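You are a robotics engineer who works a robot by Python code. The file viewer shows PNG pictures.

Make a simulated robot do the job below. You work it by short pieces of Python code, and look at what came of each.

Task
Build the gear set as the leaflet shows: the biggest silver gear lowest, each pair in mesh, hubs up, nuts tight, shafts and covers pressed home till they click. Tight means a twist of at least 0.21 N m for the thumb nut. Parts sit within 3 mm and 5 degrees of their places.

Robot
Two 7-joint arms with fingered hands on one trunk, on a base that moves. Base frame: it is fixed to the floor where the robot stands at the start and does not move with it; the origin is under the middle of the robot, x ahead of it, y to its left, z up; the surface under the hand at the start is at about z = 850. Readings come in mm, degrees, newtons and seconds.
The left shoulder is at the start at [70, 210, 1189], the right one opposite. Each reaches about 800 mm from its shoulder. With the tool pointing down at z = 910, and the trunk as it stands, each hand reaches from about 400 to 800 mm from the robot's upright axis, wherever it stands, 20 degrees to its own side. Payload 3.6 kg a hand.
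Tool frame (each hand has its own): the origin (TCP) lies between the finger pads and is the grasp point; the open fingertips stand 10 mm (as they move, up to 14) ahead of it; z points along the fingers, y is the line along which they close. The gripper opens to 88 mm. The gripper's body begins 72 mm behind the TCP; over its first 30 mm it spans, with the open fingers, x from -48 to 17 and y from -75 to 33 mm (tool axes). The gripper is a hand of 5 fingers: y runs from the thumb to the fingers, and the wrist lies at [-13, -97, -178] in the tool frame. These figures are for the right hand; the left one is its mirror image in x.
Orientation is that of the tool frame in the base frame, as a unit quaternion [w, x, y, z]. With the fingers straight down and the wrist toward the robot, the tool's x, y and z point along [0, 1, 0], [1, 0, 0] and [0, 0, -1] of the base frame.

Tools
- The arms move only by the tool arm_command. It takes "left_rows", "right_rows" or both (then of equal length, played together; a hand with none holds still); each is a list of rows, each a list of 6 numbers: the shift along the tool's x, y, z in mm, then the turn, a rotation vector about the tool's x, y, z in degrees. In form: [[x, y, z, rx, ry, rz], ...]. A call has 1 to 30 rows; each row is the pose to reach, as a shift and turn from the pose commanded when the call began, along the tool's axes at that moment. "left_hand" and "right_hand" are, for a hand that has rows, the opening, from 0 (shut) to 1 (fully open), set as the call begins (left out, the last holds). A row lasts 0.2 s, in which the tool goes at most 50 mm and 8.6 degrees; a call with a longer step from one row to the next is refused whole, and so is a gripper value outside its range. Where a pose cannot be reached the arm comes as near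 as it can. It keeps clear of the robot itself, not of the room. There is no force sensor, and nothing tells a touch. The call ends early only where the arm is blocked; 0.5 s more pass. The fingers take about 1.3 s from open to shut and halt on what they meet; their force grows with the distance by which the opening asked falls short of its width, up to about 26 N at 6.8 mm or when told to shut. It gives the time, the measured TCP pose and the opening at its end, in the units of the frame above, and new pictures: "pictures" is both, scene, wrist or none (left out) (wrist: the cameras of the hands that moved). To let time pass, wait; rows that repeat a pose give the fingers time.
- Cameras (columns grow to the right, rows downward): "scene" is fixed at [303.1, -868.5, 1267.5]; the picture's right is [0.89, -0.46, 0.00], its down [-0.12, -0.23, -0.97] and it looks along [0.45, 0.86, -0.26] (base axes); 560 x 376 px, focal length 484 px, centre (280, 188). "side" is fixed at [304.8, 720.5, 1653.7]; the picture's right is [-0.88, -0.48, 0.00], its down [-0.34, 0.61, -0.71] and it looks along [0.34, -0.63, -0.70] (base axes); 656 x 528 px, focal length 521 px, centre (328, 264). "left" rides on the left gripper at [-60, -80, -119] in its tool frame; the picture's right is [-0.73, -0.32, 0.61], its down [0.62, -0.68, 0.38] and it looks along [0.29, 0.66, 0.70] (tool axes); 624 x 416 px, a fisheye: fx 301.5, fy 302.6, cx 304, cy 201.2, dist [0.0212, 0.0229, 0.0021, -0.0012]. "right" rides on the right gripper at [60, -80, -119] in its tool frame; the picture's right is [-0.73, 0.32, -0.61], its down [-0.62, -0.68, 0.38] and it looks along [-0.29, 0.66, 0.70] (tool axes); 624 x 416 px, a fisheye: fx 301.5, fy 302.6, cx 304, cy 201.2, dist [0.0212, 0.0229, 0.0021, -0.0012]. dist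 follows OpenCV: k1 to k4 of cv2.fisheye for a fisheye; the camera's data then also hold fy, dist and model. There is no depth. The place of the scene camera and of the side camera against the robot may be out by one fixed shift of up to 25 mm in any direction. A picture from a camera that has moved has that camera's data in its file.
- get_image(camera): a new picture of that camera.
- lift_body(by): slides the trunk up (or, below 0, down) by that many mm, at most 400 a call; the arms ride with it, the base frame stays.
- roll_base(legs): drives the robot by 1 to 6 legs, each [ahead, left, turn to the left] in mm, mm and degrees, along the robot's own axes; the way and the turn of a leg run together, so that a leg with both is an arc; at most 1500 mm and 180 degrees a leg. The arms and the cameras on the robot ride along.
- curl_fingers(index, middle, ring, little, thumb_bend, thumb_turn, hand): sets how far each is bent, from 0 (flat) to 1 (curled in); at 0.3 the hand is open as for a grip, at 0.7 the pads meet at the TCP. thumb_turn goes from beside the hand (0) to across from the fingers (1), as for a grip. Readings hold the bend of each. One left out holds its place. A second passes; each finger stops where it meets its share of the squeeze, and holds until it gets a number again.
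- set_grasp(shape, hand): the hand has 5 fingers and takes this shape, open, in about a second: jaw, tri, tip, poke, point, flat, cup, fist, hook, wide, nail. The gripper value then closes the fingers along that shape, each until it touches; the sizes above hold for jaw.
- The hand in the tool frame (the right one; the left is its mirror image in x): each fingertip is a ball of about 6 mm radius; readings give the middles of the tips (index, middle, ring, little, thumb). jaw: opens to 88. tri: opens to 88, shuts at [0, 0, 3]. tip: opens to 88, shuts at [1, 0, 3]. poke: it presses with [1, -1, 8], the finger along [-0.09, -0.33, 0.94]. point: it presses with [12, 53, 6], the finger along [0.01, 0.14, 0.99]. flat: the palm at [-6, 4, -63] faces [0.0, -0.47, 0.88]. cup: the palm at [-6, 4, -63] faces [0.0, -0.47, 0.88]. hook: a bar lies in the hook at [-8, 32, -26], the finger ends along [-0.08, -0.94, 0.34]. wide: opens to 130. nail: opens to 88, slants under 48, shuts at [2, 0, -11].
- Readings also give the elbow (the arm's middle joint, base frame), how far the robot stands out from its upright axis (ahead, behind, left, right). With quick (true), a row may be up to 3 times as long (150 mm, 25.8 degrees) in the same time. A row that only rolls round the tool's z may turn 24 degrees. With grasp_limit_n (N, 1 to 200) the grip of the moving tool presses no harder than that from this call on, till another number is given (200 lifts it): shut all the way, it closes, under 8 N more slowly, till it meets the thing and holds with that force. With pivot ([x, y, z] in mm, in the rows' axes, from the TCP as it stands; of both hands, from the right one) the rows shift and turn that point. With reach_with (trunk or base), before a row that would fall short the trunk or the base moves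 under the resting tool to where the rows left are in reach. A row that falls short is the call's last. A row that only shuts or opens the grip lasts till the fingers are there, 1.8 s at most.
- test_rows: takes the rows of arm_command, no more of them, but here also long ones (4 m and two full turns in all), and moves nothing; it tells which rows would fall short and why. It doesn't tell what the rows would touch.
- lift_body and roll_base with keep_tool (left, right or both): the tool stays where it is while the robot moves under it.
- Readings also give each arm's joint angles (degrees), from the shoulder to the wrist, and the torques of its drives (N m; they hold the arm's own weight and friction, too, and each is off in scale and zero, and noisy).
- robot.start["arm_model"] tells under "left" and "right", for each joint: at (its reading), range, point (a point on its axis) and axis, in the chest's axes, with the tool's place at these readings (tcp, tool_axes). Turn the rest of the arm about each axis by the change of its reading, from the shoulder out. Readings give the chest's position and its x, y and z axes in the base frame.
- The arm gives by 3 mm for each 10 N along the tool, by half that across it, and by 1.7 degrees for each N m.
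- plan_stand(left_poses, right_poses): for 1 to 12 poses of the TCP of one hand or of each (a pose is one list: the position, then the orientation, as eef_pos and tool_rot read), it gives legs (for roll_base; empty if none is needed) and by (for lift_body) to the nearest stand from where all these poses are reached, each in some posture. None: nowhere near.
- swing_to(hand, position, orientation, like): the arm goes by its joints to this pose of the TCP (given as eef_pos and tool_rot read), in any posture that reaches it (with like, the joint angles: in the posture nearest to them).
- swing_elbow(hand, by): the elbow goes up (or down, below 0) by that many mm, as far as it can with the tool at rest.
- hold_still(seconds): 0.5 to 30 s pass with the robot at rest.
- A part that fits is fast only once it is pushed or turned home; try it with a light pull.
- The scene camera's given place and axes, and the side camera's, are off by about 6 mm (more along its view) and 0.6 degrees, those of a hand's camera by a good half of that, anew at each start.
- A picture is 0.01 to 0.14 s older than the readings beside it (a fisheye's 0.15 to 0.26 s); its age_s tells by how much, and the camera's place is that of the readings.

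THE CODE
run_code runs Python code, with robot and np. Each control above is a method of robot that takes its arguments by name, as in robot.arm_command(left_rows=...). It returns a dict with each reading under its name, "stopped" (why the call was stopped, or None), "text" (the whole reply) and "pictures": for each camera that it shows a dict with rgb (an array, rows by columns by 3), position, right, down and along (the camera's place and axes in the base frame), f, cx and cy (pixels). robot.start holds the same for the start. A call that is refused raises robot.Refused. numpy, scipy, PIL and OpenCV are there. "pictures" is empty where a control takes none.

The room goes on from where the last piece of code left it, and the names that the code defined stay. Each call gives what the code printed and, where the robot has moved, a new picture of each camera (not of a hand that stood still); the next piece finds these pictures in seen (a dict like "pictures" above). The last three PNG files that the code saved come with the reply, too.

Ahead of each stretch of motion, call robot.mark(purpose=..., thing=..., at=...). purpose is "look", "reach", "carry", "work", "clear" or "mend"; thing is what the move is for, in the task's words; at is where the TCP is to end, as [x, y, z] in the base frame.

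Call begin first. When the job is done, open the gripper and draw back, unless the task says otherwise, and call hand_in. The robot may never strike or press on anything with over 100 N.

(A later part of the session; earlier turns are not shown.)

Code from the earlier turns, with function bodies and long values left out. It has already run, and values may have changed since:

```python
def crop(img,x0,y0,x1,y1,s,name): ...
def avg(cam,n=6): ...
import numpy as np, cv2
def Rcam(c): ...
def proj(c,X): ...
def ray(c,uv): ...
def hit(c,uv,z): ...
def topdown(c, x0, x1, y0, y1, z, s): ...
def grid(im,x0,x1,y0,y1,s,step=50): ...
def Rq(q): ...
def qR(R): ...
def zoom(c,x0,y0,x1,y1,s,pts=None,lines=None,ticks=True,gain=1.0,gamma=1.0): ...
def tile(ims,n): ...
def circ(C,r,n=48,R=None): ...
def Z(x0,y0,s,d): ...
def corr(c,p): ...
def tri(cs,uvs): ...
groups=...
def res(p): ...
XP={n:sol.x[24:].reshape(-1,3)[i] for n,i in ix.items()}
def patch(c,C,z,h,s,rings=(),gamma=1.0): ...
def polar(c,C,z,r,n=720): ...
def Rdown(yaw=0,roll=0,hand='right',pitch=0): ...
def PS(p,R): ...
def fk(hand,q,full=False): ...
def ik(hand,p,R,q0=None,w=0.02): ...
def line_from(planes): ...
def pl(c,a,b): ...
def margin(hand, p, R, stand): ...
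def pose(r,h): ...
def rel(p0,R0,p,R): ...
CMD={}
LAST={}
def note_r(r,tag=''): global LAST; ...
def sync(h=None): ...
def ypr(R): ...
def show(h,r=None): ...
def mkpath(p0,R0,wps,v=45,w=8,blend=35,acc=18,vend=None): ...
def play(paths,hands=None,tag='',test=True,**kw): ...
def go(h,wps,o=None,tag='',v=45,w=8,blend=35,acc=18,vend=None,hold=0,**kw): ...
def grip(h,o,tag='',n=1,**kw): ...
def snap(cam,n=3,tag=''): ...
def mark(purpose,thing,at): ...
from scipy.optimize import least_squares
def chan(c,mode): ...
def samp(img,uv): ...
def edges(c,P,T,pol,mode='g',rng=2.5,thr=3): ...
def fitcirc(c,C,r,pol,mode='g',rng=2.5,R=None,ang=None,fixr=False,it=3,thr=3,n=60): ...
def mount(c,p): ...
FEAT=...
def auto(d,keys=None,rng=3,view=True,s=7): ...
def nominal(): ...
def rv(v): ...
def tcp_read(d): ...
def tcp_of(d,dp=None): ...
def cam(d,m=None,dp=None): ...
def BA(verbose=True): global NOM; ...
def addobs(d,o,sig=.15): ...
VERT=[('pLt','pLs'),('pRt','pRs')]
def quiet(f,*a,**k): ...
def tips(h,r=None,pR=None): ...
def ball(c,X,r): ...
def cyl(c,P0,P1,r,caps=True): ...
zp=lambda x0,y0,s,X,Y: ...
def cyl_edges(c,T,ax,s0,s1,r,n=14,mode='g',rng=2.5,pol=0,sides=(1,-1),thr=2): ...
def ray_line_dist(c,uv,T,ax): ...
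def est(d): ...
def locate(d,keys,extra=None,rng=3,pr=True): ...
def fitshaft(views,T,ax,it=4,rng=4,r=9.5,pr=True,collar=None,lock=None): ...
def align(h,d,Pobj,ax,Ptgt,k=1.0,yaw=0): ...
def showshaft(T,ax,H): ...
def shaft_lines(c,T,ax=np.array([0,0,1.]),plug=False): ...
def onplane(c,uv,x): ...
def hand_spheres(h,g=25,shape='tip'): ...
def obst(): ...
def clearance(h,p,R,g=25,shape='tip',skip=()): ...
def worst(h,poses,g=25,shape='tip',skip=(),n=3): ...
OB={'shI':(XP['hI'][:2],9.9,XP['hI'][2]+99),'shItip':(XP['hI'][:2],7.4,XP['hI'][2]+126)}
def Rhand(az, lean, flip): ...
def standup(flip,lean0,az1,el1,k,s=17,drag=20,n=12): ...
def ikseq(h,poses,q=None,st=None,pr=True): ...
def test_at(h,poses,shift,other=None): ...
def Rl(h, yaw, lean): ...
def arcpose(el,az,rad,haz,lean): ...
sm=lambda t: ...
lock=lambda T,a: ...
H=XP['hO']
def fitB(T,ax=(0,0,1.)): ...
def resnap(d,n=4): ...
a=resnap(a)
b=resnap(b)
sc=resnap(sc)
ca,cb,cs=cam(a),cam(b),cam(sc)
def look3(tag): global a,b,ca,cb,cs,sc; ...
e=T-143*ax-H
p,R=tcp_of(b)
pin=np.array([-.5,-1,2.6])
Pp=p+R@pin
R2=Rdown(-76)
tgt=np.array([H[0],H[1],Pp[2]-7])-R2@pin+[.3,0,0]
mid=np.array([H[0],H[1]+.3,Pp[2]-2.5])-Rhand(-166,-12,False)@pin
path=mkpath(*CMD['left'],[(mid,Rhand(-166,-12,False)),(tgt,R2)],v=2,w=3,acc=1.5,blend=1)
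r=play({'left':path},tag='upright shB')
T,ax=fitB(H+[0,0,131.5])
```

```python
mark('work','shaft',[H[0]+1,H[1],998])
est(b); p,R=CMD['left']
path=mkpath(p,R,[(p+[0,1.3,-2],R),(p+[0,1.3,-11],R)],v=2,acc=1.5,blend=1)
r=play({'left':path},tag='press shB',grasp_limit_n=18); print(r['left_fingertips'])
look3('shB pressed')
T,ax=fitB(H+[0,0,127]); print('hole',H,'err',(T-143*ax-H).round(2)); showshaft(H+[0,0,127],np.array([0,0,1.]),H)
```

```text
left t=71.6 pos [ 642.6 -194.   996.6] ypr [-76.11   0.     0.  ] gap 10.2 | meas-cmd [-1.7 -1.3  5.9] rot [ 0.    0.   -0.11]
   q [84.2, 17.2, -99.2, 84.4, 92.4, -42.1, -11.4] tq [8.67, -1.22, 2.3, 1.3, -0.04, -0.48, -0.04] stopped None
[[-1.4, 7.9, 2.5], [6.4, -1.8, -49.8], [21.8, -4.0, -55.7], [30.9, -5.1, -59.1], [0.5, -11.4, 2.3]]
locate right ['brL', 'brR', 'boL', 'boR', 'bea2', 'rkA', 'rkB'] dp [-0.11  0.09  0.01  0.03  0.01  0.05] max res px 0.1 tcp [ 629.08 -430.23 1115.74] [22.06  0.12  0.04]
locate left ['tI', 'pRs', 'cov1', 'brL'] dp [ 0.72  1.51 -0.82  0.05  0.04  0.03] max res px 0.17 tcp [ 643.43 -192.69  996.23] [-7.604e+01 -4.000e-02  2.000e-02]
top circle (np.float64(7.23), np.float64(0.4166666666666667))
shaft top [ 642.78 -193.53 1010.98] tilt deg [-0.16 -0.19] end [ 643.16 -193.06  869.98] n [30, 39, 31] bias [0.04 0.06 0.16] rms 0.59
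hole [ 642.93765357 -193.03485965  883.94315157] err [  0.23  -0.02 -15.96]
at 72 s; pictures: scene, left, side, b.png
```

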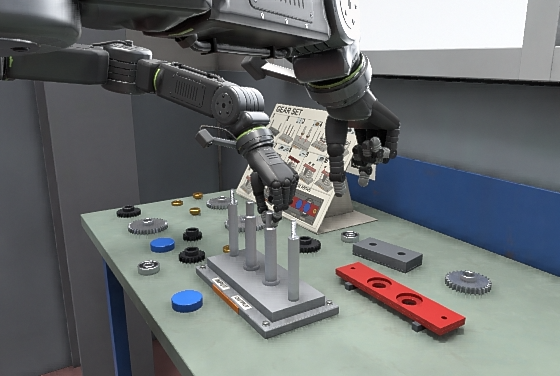

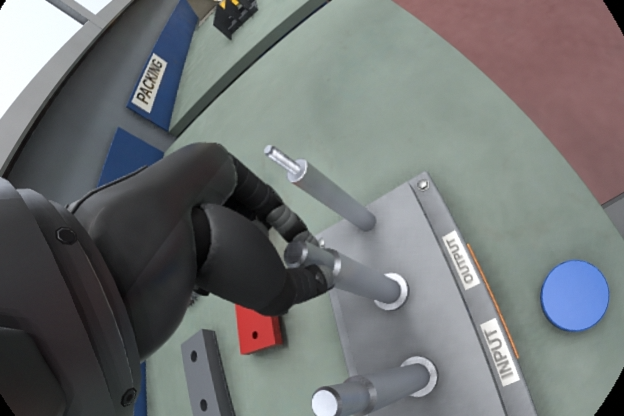

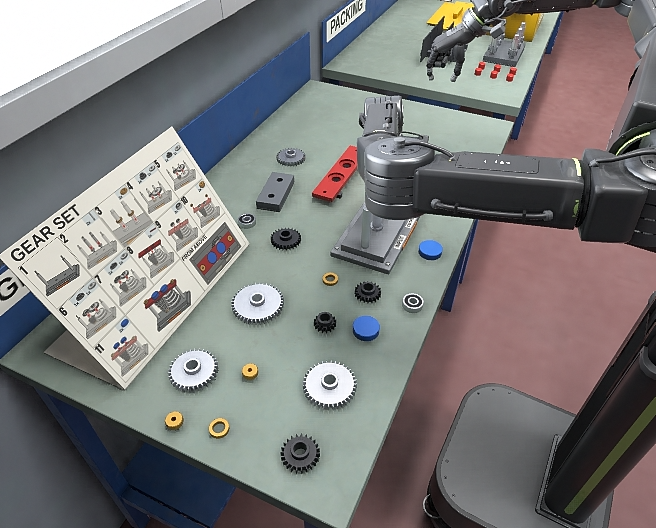

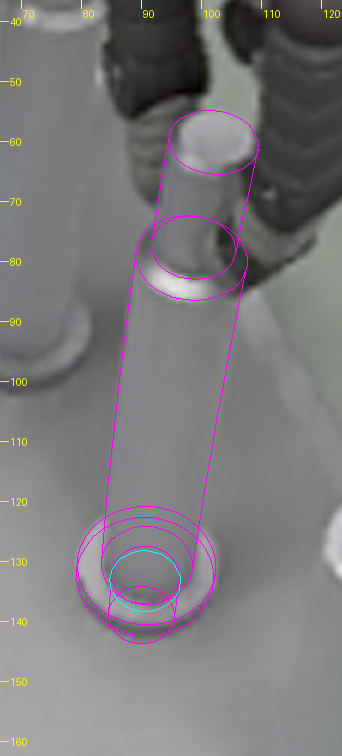

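```python
p,R=CMD['left']
r=go('left',[([p[0]-.5,p[1],1001.5],R)],v=3,acc=3,tag='pull shB',hold=1); print(r['left_fingertips'])
sc0=sc; a0=a
look3('shB pull')
tile([zoom(cam(d),240,195,300,295,8) for d in (sc0,sc)]+[zoom(cam(d),65,45,125,145,8) for d in (a0,a)],4).save('a.png')
```

```text
left t=73.3 pos [ 642.6 -192.4  998.6] ypr [-76.22  -0.14   0.21] gap 8.8 | meas-cmd [-1.2  0.3 -2.9] rot [ 0.21  0.14 -0.22]
   q [84.9, 17.4, -99.9, 85.0, 92.7, -41.8, -10.9] tq [17.38, -1.22, 10.3, 1.61, 0.37, 1.26, 0.11] stopped None
[[-1.4, 7.9, 2.5], [6.4, -1.8, -49.8], [21.8, -4.0, -55.7], [30.9, -5.1, -59.1], [-1.5, -11.9, 2.5]]
locate right ['brL', 'brR', 'boL', 'boR', 'bea2', 'rkA', 'rkB'] dp [-0.23 -0.13  0.02 -0.01  0.03  0.05] max res px 0.12 tcp [ 630.77 -430.68 1114.27] [22.07  0.15  0.1 ]
locate left ['tI', 'pRs', 'cov1', 'brL'] dp [0.78 0.72 0.13 0.03 0.03 0.06] max res px 0.18 tcp [ 643.9  -192.29  998.52] [-76.09  -0.23   0.23]
at 73 s; pictures: scene, side, a.png
```

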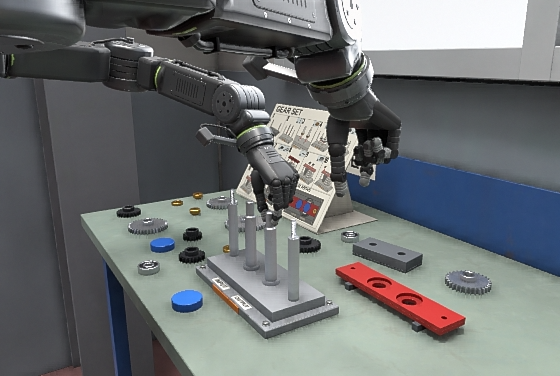

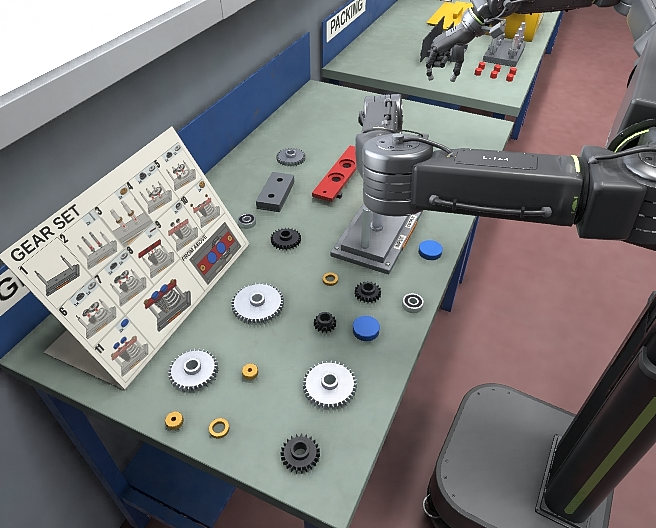

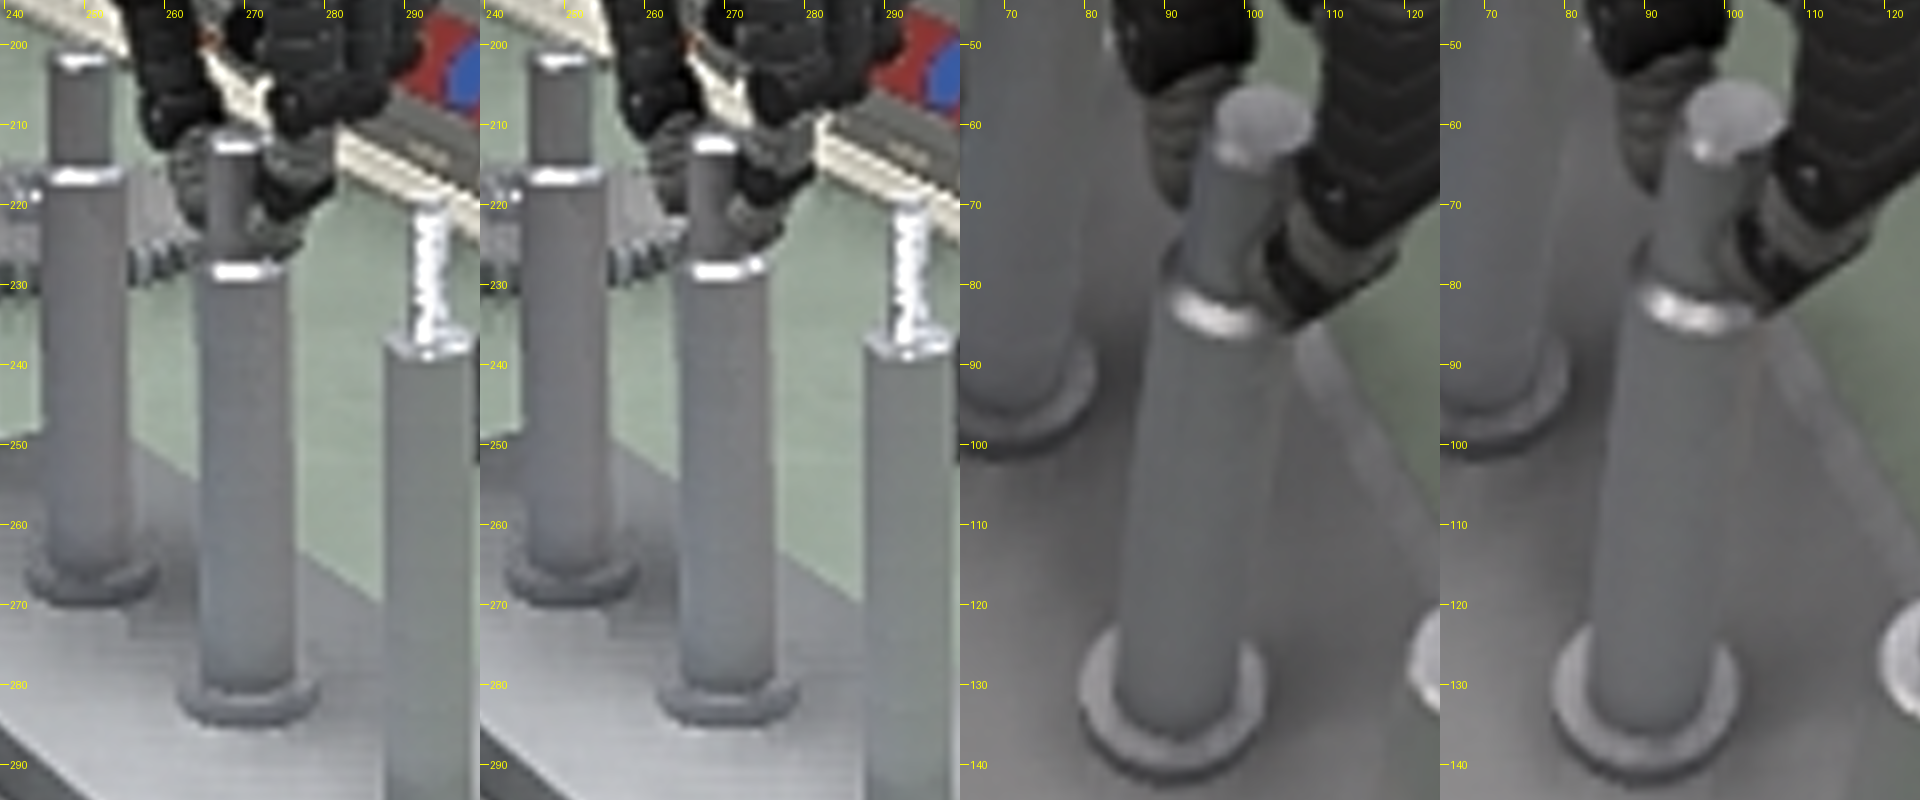

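```python
OB.update({'shO':(XP['hO'][:2],9.9,XP['hO'][2]+100),'shOtip':(XP['hO'][:2],7.4,XP['hO'][2]+127),'shI':(XP['hI'][:2],9.9,XP['hI'][2]+100),'shItip':(XP['hI'][:2],7.4,XP['hI'][2]+127)})
XP['tO']=XP['hO']+[0,0,127.3]; FEAT['tO']=(6,-1,'g'); VERT.append(('hO','tO')); groups.append(['tI','tO'])
print({k:XP[k].round(1).tolist() for k in('ring1','ring2','B1','S1','cov1','bea1','nut1')})
mark('clear','shaft',[644,-190,1045])
r=grip('left',0.5,'release shB',grasp_limit_n=5)
RP=Rl('left',-72,34); PIN=np.array([-.5,0,3.0])
G=XP['ring1'].copy(); ZT=XP['hI'][2]-31.6; G[2]=ZT+5.7
mark('reach','brass spacer',G-RP@PIN)
p=CMD['left'][0]
path=mkpath(*CMD['left'],[(p+[0,0,48],None),([665,20,1040],Rl('left',-72,25)),(G-RP@PIN+[0,0,28],RP)],v=42,acc=14,blend=40)
print(worst('left',path,28))
assert worst('left',path,28)[0][1]>3
r=play({'left':path},tag='to ring1'); print(r['left_fingertips'])
b=snap('left',4,'over ring1'); a=snap('right',4,'over ring1'); sc=snap('scene',2,'over ring1')
ob,im=auto(b,['ring1','B2','B1','bea1','cov1','cov2','B4','tI','tO','pLs','brL','bea2']); im.save('a.png')
oa,im=auto(a,['tI','tO','pRs','brL','brR','boL','boR','bea2','rkA','rkB','S4']); im.save('b.png')
```

```text
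{'ring1': [665.5, 45.8, 857.9], 'ring2': [662.8, 435.7, 857.9], 'B1': [617.0, 156.5, 871.9], 'S1': [761.3, 177.0, 871.9], 'cov1': [510.9, -139.1, 864.1], 'bea1': [485.7, 27.6, 864.2], 'nut1': [678.4, 323.1, 866.2]}
left t=74.8 pos [ 643.  -193.8 1001. ] ypr [-76.22  -0.15   0.33] gap 43.9 | meas-cmd [-0.8 -1.1 -0.5] rot [ 0.33  0.16 -0.22]
   q [85.0, 17.3, -99.8, 84.9, 92.9, -42.0, -11.0] tq [14.14, -0.76, 6.53, 1.0, 0.01, 0.35, 0.07] stopped None
[('shOtip', np.float64(14.3), 0, [-0.0, -28.0, 3.0]), ('studL', np.float64(19.7), 4, [-0.0, -28.0, 3.0]), ('studR', np.float64(24.6), 0, [-2.0, 36.0, -8.0])]
left t=78.5 pos [667.8  46.7 887.7] ypr [-72.08 -32.2   -9.86] gap 44.0 | meas-cmd [ 0.3  0.3 -0.6] rot [ 0.05  0.05 -0.08]
   q [72.3, 18.0, -121.1, 24.6, 165.0, -80.1, -73.6] tq [14.87, 0.14, 2.93, -1.11, 0.37, -0.4, 0.03] stopped None
[[0.2, 27.4, 2.7], [6.9, -3.3, -40.5], [21.0, -6.0, -47.0], [30.7, -6.4, -52.1], [0.8, -29.0, 1.9]]
ring1 d [-0.6 -0.5] r 9.94 rms 0.2 share 0.68 
B2 d [-0.9 -0.5] r 10.17 rms 0.19 share 0.95 
bea1 d [-0.7 -0.3] r 17.44 rms 0.21 share 0.98 
cov1 d [-1.9 -0.5] r 25.79 rms 0.27 share 0.63 
cov2 d [-0.6 -0.2] r 25.79 rms 0.24 share 0.48 BAD
brL d [-1.3 -0.3] r 4.21 rms 0.13 share 1.0 
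bea2 d [ 6.3 13.3] r 33.19 rms 0.21 share 0.15 BAD
tI d [-0.4 -1.2] r 6.37 rms 0.14 share 0.65 
tO d [-0.5 -0.7] r 6.0 rms 0.11 share 0.85 
pRs d [-0.2 -1. ] r 8.63 rms 0.21 share 0.83 
brL d [-0.6 -0.3] r 4.4 rms 0.09 share 1.0 
brR d [-0.4  0.1] r 4.02 rms 0.18 share 1.0 
boL d [-0.8  0.2] r 11.58 rms 0.13 share 1.0 
boR d [-0.5  0. ] r 11.6 rms 0.14 share 0.98 
bea2 d [-1.4 -0.5] r 17.15 rms 0.17 share 1.0 
rkA d [-1.1 -0.1] r 7.88 rms 0.09 share 1.0 
rkB d [-0.9 -0.1] r 7.76 rms 0.11 share 1.0 
S4 d [-1.4  0.3] r 9.44 rms 0.21 share 1.0
at 78 s; pictures: scene, left, side, a.png, b.png
```

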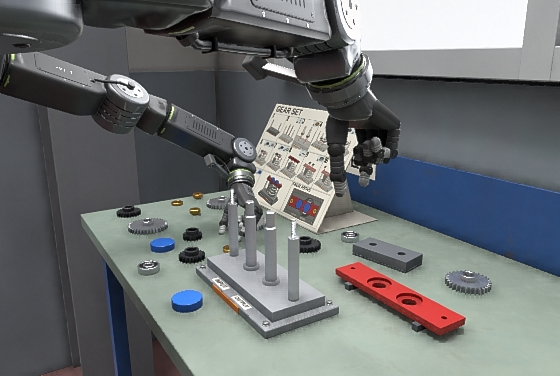

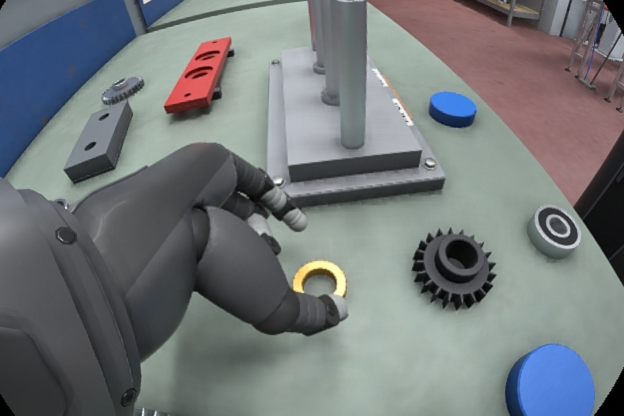

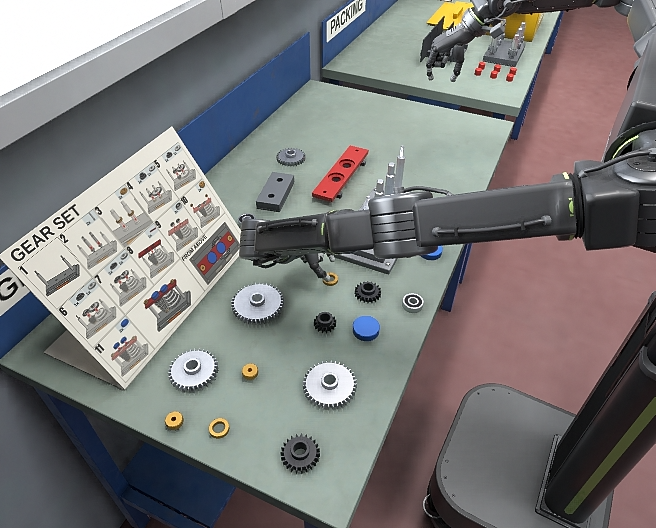

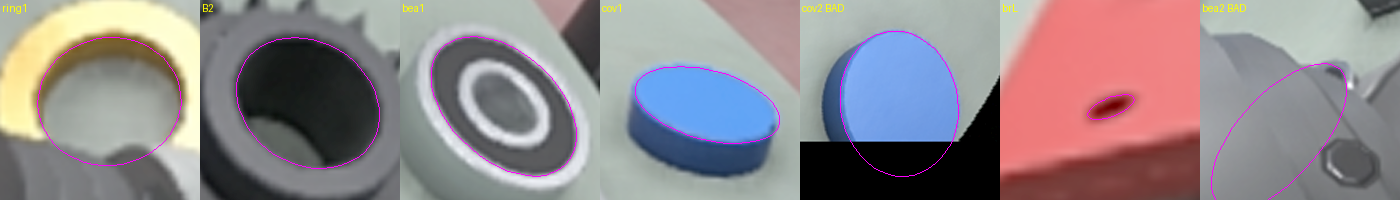

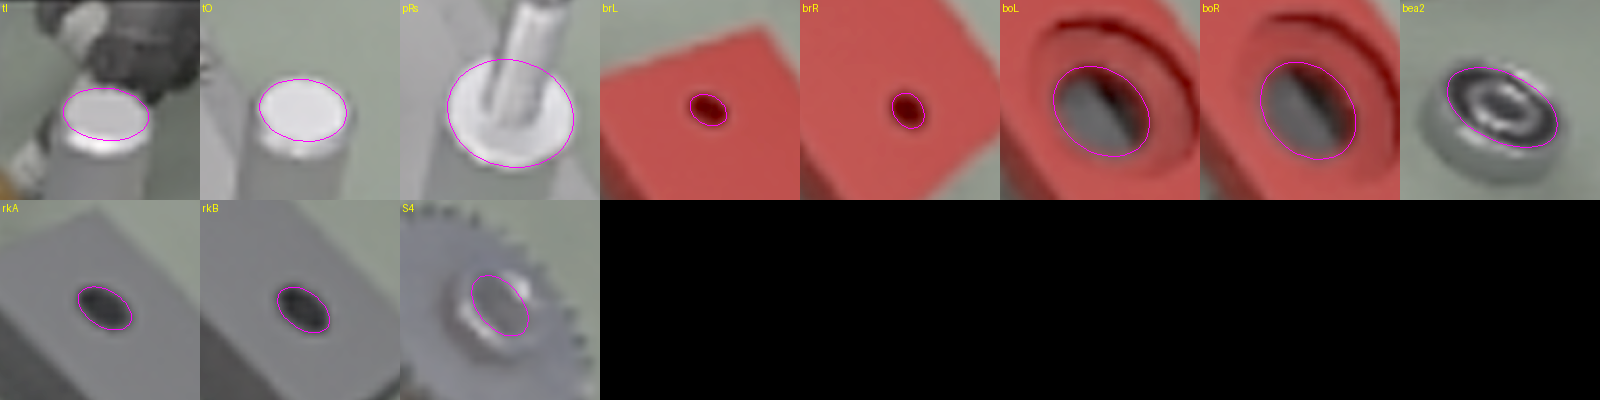

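```python
o2,_=auto(b,['rkA','rkB','boL','boR','brR']); addobs(b,{**{k:ob[k] for k in('ring1','B2','bea1','brL')},**o2},.2); addobs(a,{k:v for k,v in oa.items() if k!='pRs'},.2)
BA(); cb=cam(b)
ZT=XP['B2'][2]-20; print('table',ZT,XP['ring1'])
f=fitcirc(cb,XP['ring1'],16.5,-1,'brass',3); print(f['C'],f['r'],f['share'])
G=XP['ring1'].copy(); G[2]=ZT+5.8
for yaw in(-60,-45,-30):
    R=Rl('left',yaw,34); ikseq('left',[(G-R@PIN,R)])
zoom(cb,270,190,370,340,7,lines=[proj(cb,circ(XP['ring1'],r_)) for r_ in(10.2,16.5)]+[proj(cb,circ(XP['ring1']-[0,0,6],r_,)) for r_ in(10.2,)]+[ball(cb,X,6) for X in tips('left',pR=tcp_of(b))[[0,4]]],gamma=.8).save('a.png')
```

```text
rkA d [-2.1 -0.3] r 7.81 rms 0.1 share 1.0 
rkB d [-2.  -0.1] r 7.83 rms 0.15 share 1.0 
boL d [-0.  -2.8] r 9.85 rms 0.28 share 0.53 BAD
boR d [ 0.1 -4.3] r 9.27 rms 0.32 share 0.8 BAD
brR d [-1.8  0.1] r 5.1 rms 0.22 share 0.95 
BA rms 0.66 701 3
right mount shift (tool) [-1.2   1.38  0.21] rot [0.02 0.14 0.09] sd [0.54 0.38 0.37 0.04 0.04 0.04]
left mount shift (tool) [-2.02  0.24 -2.8 ] rot [-0.   -0.09  0.04] sd [0.44 0.44 0.37 0.04 0.04 0.04]
60 left standup2 [-0.27 -0.63  0.32 -0.01  0.03  0.03]
86 left over ring1 [ 0.3   0.26  0.09 -0.01 -0.05  0.08]
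87 right over ring1 [-0.09  0.01  0.38  0.02 -0.02 -0.05]
hI [ 638.11 -123.12  884.36] [0.32 0.34 0.47] hO [ 642.67 -192.98  884.35]
  outlier 2 side B2 [0.3 0.9]
table 852.3776110136859 [665.22386147  45.84953649 858.31721756]
[664.89341848  45.6612135  858.31721756] 16.539427525994093 0.6333333333333333
    [667.  47. 860.] [  70.   24. -116.   34.  163.  -66.  -67.] err 0.0 margin 1.0 elbow [ 466.  198. 1157.] wrist [ 714.  186. 1001.]
    [667.  47. 860.] [  72.   35. -115.   55.  163.  -46.  -58.] err 0.0 margin 1.0 elbow [ 447.  251. 1174.] wrist [ 676.  194. 1001.]
    [666.  48. 860.] [  73.   42. -115.   70.  163.  -27.  -48.] err 0.0 margin 1.0 elbow [ 429.  283. 1184.] wrist [ 637.  191. 1001.]
at 78 s; pictures: a.png
```

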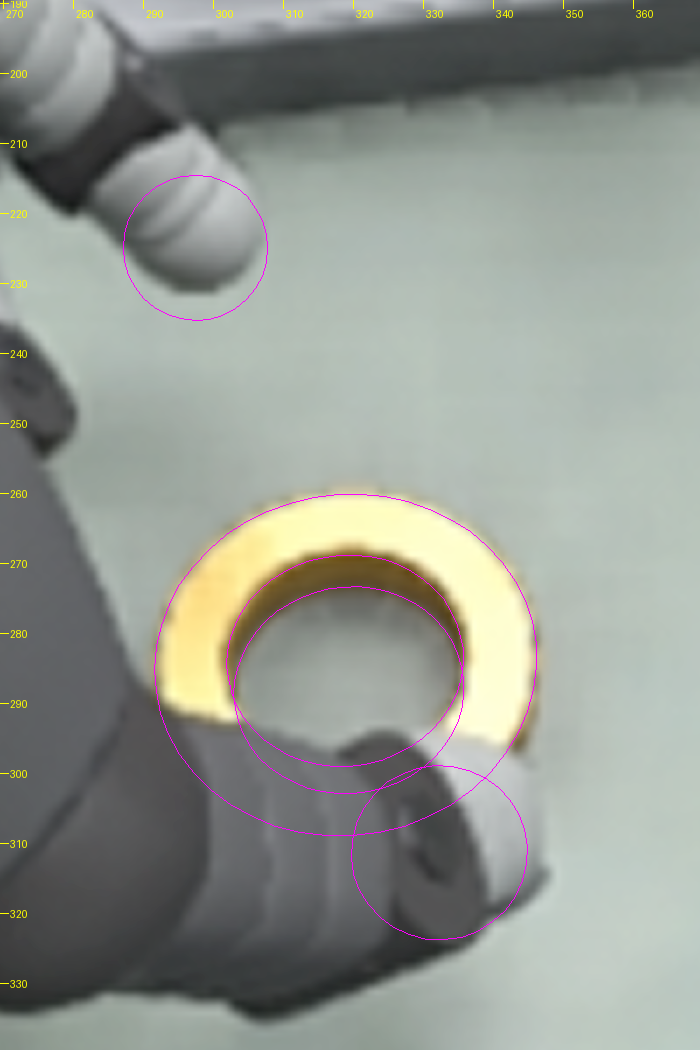

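```python
PIN=np.array([-.8,.7,3.0]); G=np.array([665.0,45.7,ZT+5.8]); R=Rl('left',-52,34)
est(b)
r=go('left',[(G-R@PIN+[0,0,8],R),(G-R@PIN,R)],v=12,w=6,acc=6,vend=3,blend=4,tag='down ring1'); print(r['left_fingertips'])
b=snap('left',4,'at ring1'); locate(b,['B2','bea1','brL','rkA','rkB']); cb=cam(b)
f=fitcirc(cb,XP['ring1'],16.5,-1,'brass',3); print(f['C'],f['r'],f['share'])
p,R=tcp_of(b); print('ring top centre in tool',R.T@(f['C']-p),'pinch-ring',p+R@PIN-f['C'])
zoom(cb,260,190,370,340,7,lines=[proj(cb,circ(f['C'],r_)) for r_ in(10.2,16.5)]+[ball(cb,X,6) for X in tips('left',pR=tcp_of(b))[[0,4]]],gamma=.8).save('a.png')
```

```text
left t=80.8 pos [664.   47.5 859.6] ypr [-52.15 -26.46 -19.84] gap 44.0 | meas-cmd [-2.4 -0.2 -0.6] rot [ 0.26  0.28 -0.15]
   q [66.9, 33.3, -103.3, 49.7, 150.2, -55.4, -56.4] tq [12.95, 0.68, 4.65, 0.2, 0.35, -0.22, -0.03] stopped None
[[0.2, 27.4, 2.7], [6.9, -3.3, -40.5], [21.0, -6.0, -47.0], [30.7, -6.4, -52.1], [0.8, -29.0, 1.9]]
locate left ['B2', 'bea1', 'brL', 'rkA', 'rkB'] dp [-0.85 -0.19  1.08  0.04  0.02  0.09] max res px 0.24 tcp [663.19  46.87 860.33] [-52.04 -26.38 -19.87]
[665.14927779  45.84672681 858.31721756] 16.410642945827313 0.75
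ring top centre in tool [1.87725332 2.02908884 1.14735579] pinch-ring [-3.3845453  -0.95416292 -0.02965253]
at 81 s; pictures: scene, left, side, a.png
```

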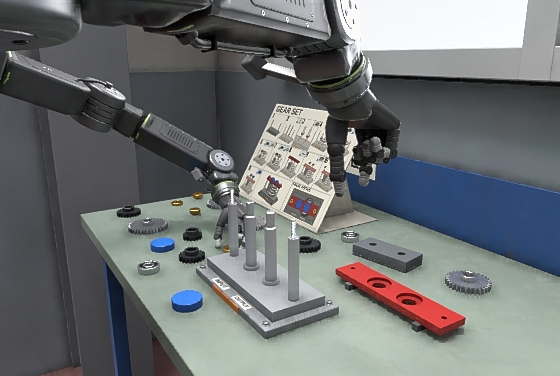

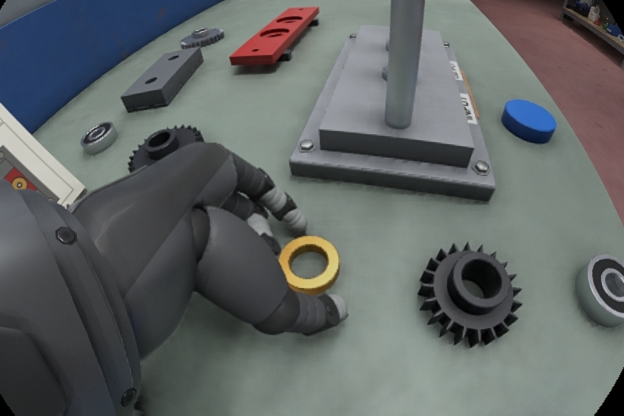

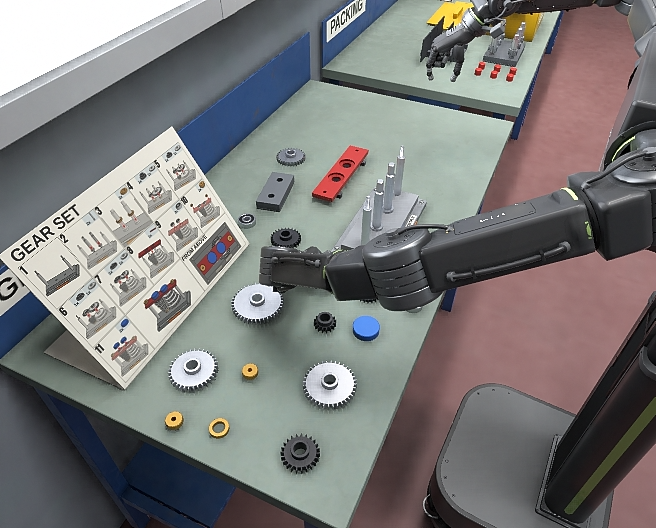

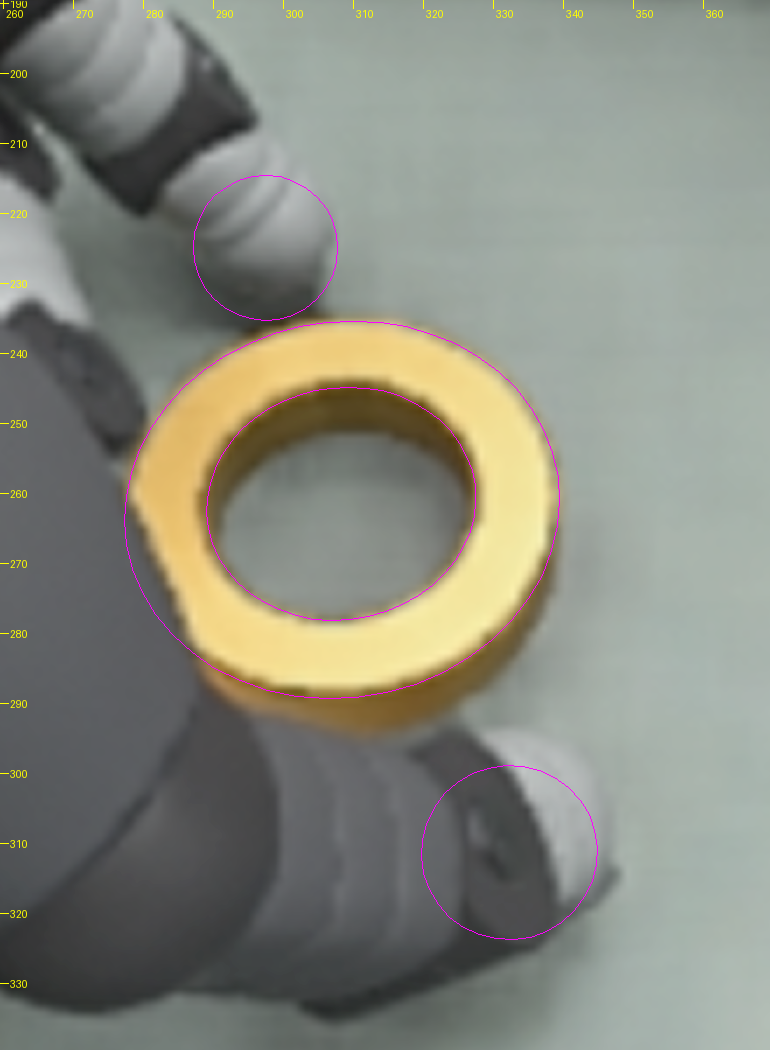

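```python
TRUE={h:CMD[h] for h in CMD}; TLOG=[]
_play=play
def play(paths,hands=None,tag='',test=True,**kw):
    c0={h:CMD[h] for h in paths}
    try: return _play(paths,hands,tag,test,**kw)
    finally:
        for h in paths:
            if CMD[h] is not c0[h]:
                p,R=TRUE[h]; TRUE[h]=(p+R@(c0[h][1].T@(CMD[h][0]-c0[h][0])),R@c0[h][1].T@CMD[h][1])
                TLOG.append((h,tag,TRUE[h][0].copy(),np.array(LAST[h+'_eef_pos']),np.array(LAST[h+'_joint angles']),CMD[h][0]-c0[h][0])); print('   meas-true',(TLOG[-1][3]-TLOG[-1][2]).round(1))
p,R=tcp_of(b); e=f['C']-(p+R@PIN); e[2]=-.2; est(b)
r=go('left',[(CMD['left'][0]+e,None)],v=3,acc=2,tag='centre ring1')
b=snap('left',4,'at ring1'); locate(b,['B2','bea1','brL','rkA','rkB']); cb=cam(b)
f=fitcirc(cb,XP['ring1'],16.5,-1,'brass',3); p,R=tcp_of(b); e=p+R@PIN-f['C']; print('pinch-ring',e)
if abs(e@R[:,0])<1.3:
    r=grip('left',0.28,'grip ring1',grasp_limit_n=5); print(r['left_fingertips'])
    mark('carry','brass spacer',XP['hO']+[0,0,22])
    r=go('left',[(CMD['left'][0]+[0,0,20],None)],v=8,acc=4,tag='lift ring1'); print(r['left_fingertips'])
    b=snap('left',4,'ring1 up'); cb=cam(b)
zoom(cb,260,190,370,340,7,gamma=.8).save('a.png')
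```

```text
left t=81.6 pos [667.4  47.2 858.6] ypr [-52.01 -26.38 -19.97] gap 44.0 | meas-cmd [ 0.8 -0.6 -1.5] rot [ 0.19  0.25 -0.01]
   q [65.0, 33.0, -98.5, 48.0, 145.9, -57.2, -55.0] tq [13.14, 0.7, 4.75, 0.53, 0.34, -0.28, 0.0] stopped None
   meas-true [-2.4 -1.4 -1.4]
locate left ['B2', 'brL', 'rkA', 'rkB'] dp [-0.68 -0.05  1.01 -0.01 -0.05  0.04] max res px 0.26 tcp [666.8   47.47 860.44] [-52.02 -26.34 -19.9 ]
pinch-ring [ 0.44561221 -0.30063197  0.07638367]
left t=83.3 pos [667.5  47.  858.8] ypr [-52.01 -26.38 -19.97] gap 28.2 | meas-cmd [ 0.9 -0.8 -1.3] rot [ 0.19  0.25 -0.01]
   q [65.0, 33.0, -98.5, 48.0, 145.9, -57.2, -55.0] tq [13.32, 1.48, 4.47, 0.63, 0.35, -0.19, -0.03] stopped None
[[-0.2, 19.1, 3.1], [6.9, -2.9, -46.2], [21.6, -6.2, -51.1], [30.0, -6.1, -56.2], [-0.6, -21.6, 2.0]]
left t=84.6 pos [666.8  46.7 880.1] ypr [-52.06 -26.37 -19.73] gap 28.2 | meas-cmd [ 0.2 -1.1 -0. ] rot [ 0.43  0.22 -0.06]
   q [64.4, 35.8, -92.4, 53.3, 138.6, -57.6, -49.4] tq [14.04, 1.14, 5.25, 1.02, 0.51, -0.26, 0.0] stopped None
   meas-true [-3.  -1.9  0.1]
[[-0.2, 19.1, 3.1], [6.9, -2.9, -46.2], [21.6, -5.5, -51.2], [30.0, -6.1, -56.2], [-0.6, -21.6, 2.0]]
at 85 s; pictures: scene, left, side, a.png
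```

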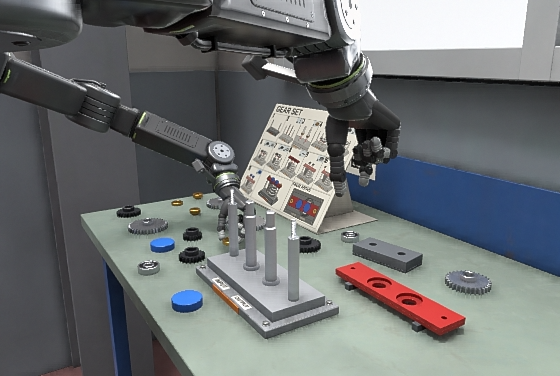

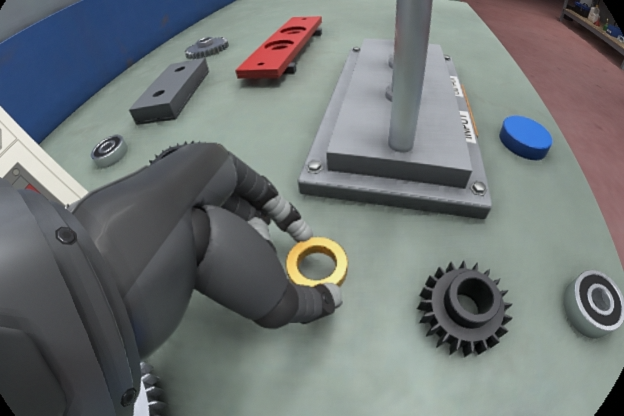

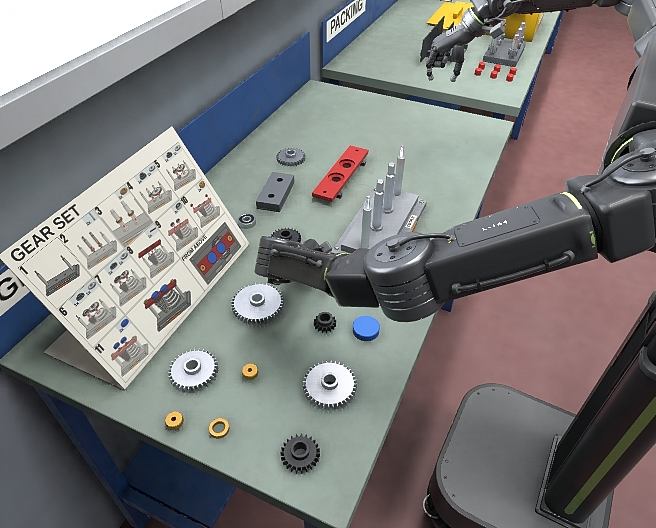

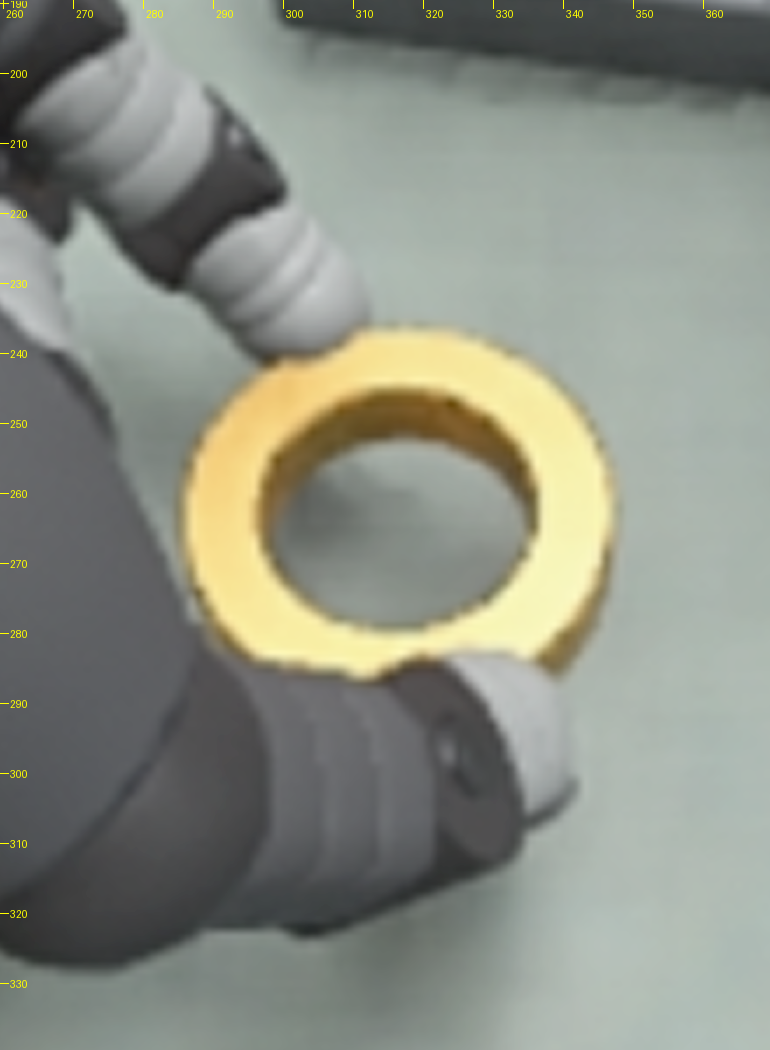

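```python
lib6=r'''
def frame(n):
    n=np.array(n,float); n/=np.linalg.norm(n); u=np.cross([0,1.,0],n); u/=np.linalg.norm(u); return np.array([u,np.cross(n,u),n]).T
def fitpart(specs,C,n=(0,0,1.),it=4,rng=4,zsd=1.0,tsd=4,pr=True,thr=4):
    """specs: (camera, radius, dz, pol, mode, half) ; half: 0 all round, +1 the half facing the camera, -1 the far half"""
    C0=np.array(C,float); n0=np.array(n,float); C=C0.copy(); n=n0.copy(); ang=np.linspace(0,2*np.pi,72,endpoint=False)
    D0=np.stack([np.cos(ang),np.sin(ang),0*ang],-1); T0=np.stack([-np.sin(ang),np.cos(ang),0*ang],-1)
    for k in range(it):
        F=frame(n); E=[]
        for c,r,dz,pol,mode,half in specs:
            D=D0@F.T; v=c['position']-C; v-=n*(v@n); v/=np.linalg.norm(v)
            e,nn,st=edges(c,C+r*D+dz*n,(D,T0@F.T),pol,mode,rng if k==0 else 2 if k==1 else 1.3,thr); ok=(st>0)&(half*(D@v)>=-.05*abs(half))
            if ok.sum()>4: E.append((c,r,dz,D0[ok],e[ok],nn[ok],np.minimum(st[ok]/np.median(st[ok]),1)))
        def un(p): m=n+F[:,0]*p[3]/50+F[:,1]*p[4]/50; return C+p[:3],m/np.linalg.norm(m)
        def f(p):
            C2,n2=un(p); F2=frame(n2); out=[]
            for j,(c,r,dz,Dk,e,nn,w) in enumerate(E): out.append((((proj(c,C2+r*Dk@F2.T+dz*n2)-e)*nn).sum(1)+p[5+j])*w/.3)
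            out+=[[(C2[2]-C0[2])/zsd],(C2-C0)[:2]/8,np.degrees(n2-n0)[:2]/tsd,p[5:]/.15]
            return np.concatenate(out)
        s=least_squares(f,np.zeros(5+len(E)),loss='cauchy',f_scale=1.2); C,n=un(s.x)
    i=0; sh=[]
    for e in E: sh.append(int((abs(s.fun[i:i+len(e[3])])<1.5).sum())); i+=len(e[3])
    if pr: print('part',C.round(2),'tilt',np.degrees(n[:2]).round(2),'inliers',sh,'bias',s.x[5:].round(2))
    return C,n
def partview(cs_,C,n,circles,name='a.png',h=26,px=560,extra=()):
    ims=[]
    for c in cs_:
        u=proj(c,C); w=max(12,int(np.ptp(proj(c,circ(C,h)),axis=0).max()*.6))
        L=[proj(c,circ(C+dz*n,r,R=frame(n))) for r,dz in circles]+[(proj(c,circ(X,r)),(0,255,255)) for X,r in extra]
        ims.append(zoom(c,int(u[0])-w,int(u[1])-w,int(u[0])+w,int(u[1])+w,px/2/w,lines=L,gamma=.7))
    tile(ims,len(ims)).save(name)
'''
open('lib6.py','w').write(lib6); exec(lib6)
locate(b,['B2','bea1','brL','rkA','rkB']); cb=cam(b); p,R=tcp_of(b)
C,n=fitpart([(cb,16.5,0,-1,'brass',0),(cb,10.35,0,1,'R',0)],p+R@PIN,zsd=.4)
inh=R.T@(C-p); print('in hand',inh)
partview([cb],C,n,[(16.5,0),(10.35,0)])
est(b); Tt=XP['tO']; p=CMD['left'][0]
path=mkpath(*CMD['left'],[(p+[-10,0,120],None),([655,-20,1045],Rl('left',-62,34)),(Tt+[0,15,30]-RP@inh,RP),(Tt+[0,0,12]-RP@inh,RP)],v=42,acc=12,blend=35)
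print(worst('left',path,22)); assert worst('left',path,22)[0][1]>3
r=play({'left':path},tag='ring1 to O'); print(r['left_fingertips'])
LM_L=['pRs','cov1','brL','rkA','rkB','tI']; LM_R=['brL','brR','boL','boR','rkA','rkB','S4']
def look3(tag,L=None,Rr=None):
    global a,b,sc,ca,cb,cs
    a=snap('right',4,tag); b=snap('left',4,tag); sc=snap('scene',2,tag)
    locate(a,Rr or LM_R); locate(b,L or LM_L); ca,cb,cs=cam(a),cam(b),cam(sc)
look3('ring1 over O'); p,R=tcp_of(b)
ringspec=lambda:[(cb,16.5,0,-1,'brass',0),(cb,10.35,0,1,'R',0),(ca,16.5,0,-1,'brass',-1),(ca,16.5,-6,-1,'brass',1),(ca,10.35,0,1,'R',0),(cs,16.5,-6,-1,'brass',1),(cs,16.5,0,-1,'brass',-1)]
C,n=fitpart(ringspec(),p+R@inh); print('err',(C-Tt).round(2),'in hand',R.T@(C-p))
partview([cb,ca,cs],C,n,[(16.5,0),(10.35,0),(16.5,-6)],'b.png',extra=[(Tt,6)])
```

```text
locate left ['B2', 'bea1', 'brL', 'rkA', 'rkB'] dp [ 0.4   0.26 -0.68  0.04 -0.03  0.03] max res px 0.22 tcp [667.19  47.24 879.24] [-52.04 -26.35 -19.76]
part [664.81  45.63 877.12] tilt [-0.82 -0.76] inliers [51, 70] bias [-0.26  0.48]
in hand [-1.20469092 -0.18245413  3.36033248]
[('shOtip', np.float64(12.5), 11, [-0.0, -22.0, 3.0]), ('studL', np.float64(22.3), 7, [-0.0, -22.0, 3.0]), ('shItip', np.float64(24.4), 8, [-0.0, -22.0, 3.0])]
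left t=87.7 pos [ 646.8 -192.9 1024.3] ypr [-72.01 -31.96  -9.75] gap 24.4 | meas-cmd [ 1.3 -0.6 -1.4] rot [ 0.23 -0.18 -0.01]
   q [80.3, 10.7, -93.0, 56.7, 132.1, -62.7, -29.3] tq [14.79, -1.29, 5.72, 1.44, 0.36, 0.1, 0.02] stopped None
   meas-true [-1.3 -2.  -2.1]
[[0.1, 18.9, 3.5], [6.3, -3.0, -40.2], [21.1, -6.1, -47.0], [29.8, -6.8, -52.1], [-0.2, -19.4, 3.1]]
locate right ['brL', 'brR', 'boL', 'boR', 'rkA', 'rkB', 'S4'] dp [ 0.11  0.05  0.12  0.02 -0.04 -0.03] max res px 0.16 tcp [ 629.71 -430.82 1115.35] [22.12  0.17  0.05]
locate left ['pRs', 'cov1', 'tI'] dp [-0.47  0.54  0.74  0.03  0.25 -0.01] max res px 0.47 tcp [ 645.84 -192.61 1025.22] [-71.99 -32.28  -9.69]
part [ 641.71 -192.37 1023.38] tilt [24.2   1.72] inliers [8, 18, 14, 5] bias [-0.    0.02  0.35 -0.1 ]
err [-0.96  0.62 11.82] in hand [-2.15408992 -1.48790796  3.69426956]
at 88 s; pictures: scene, left, side, a.png, b.png
```

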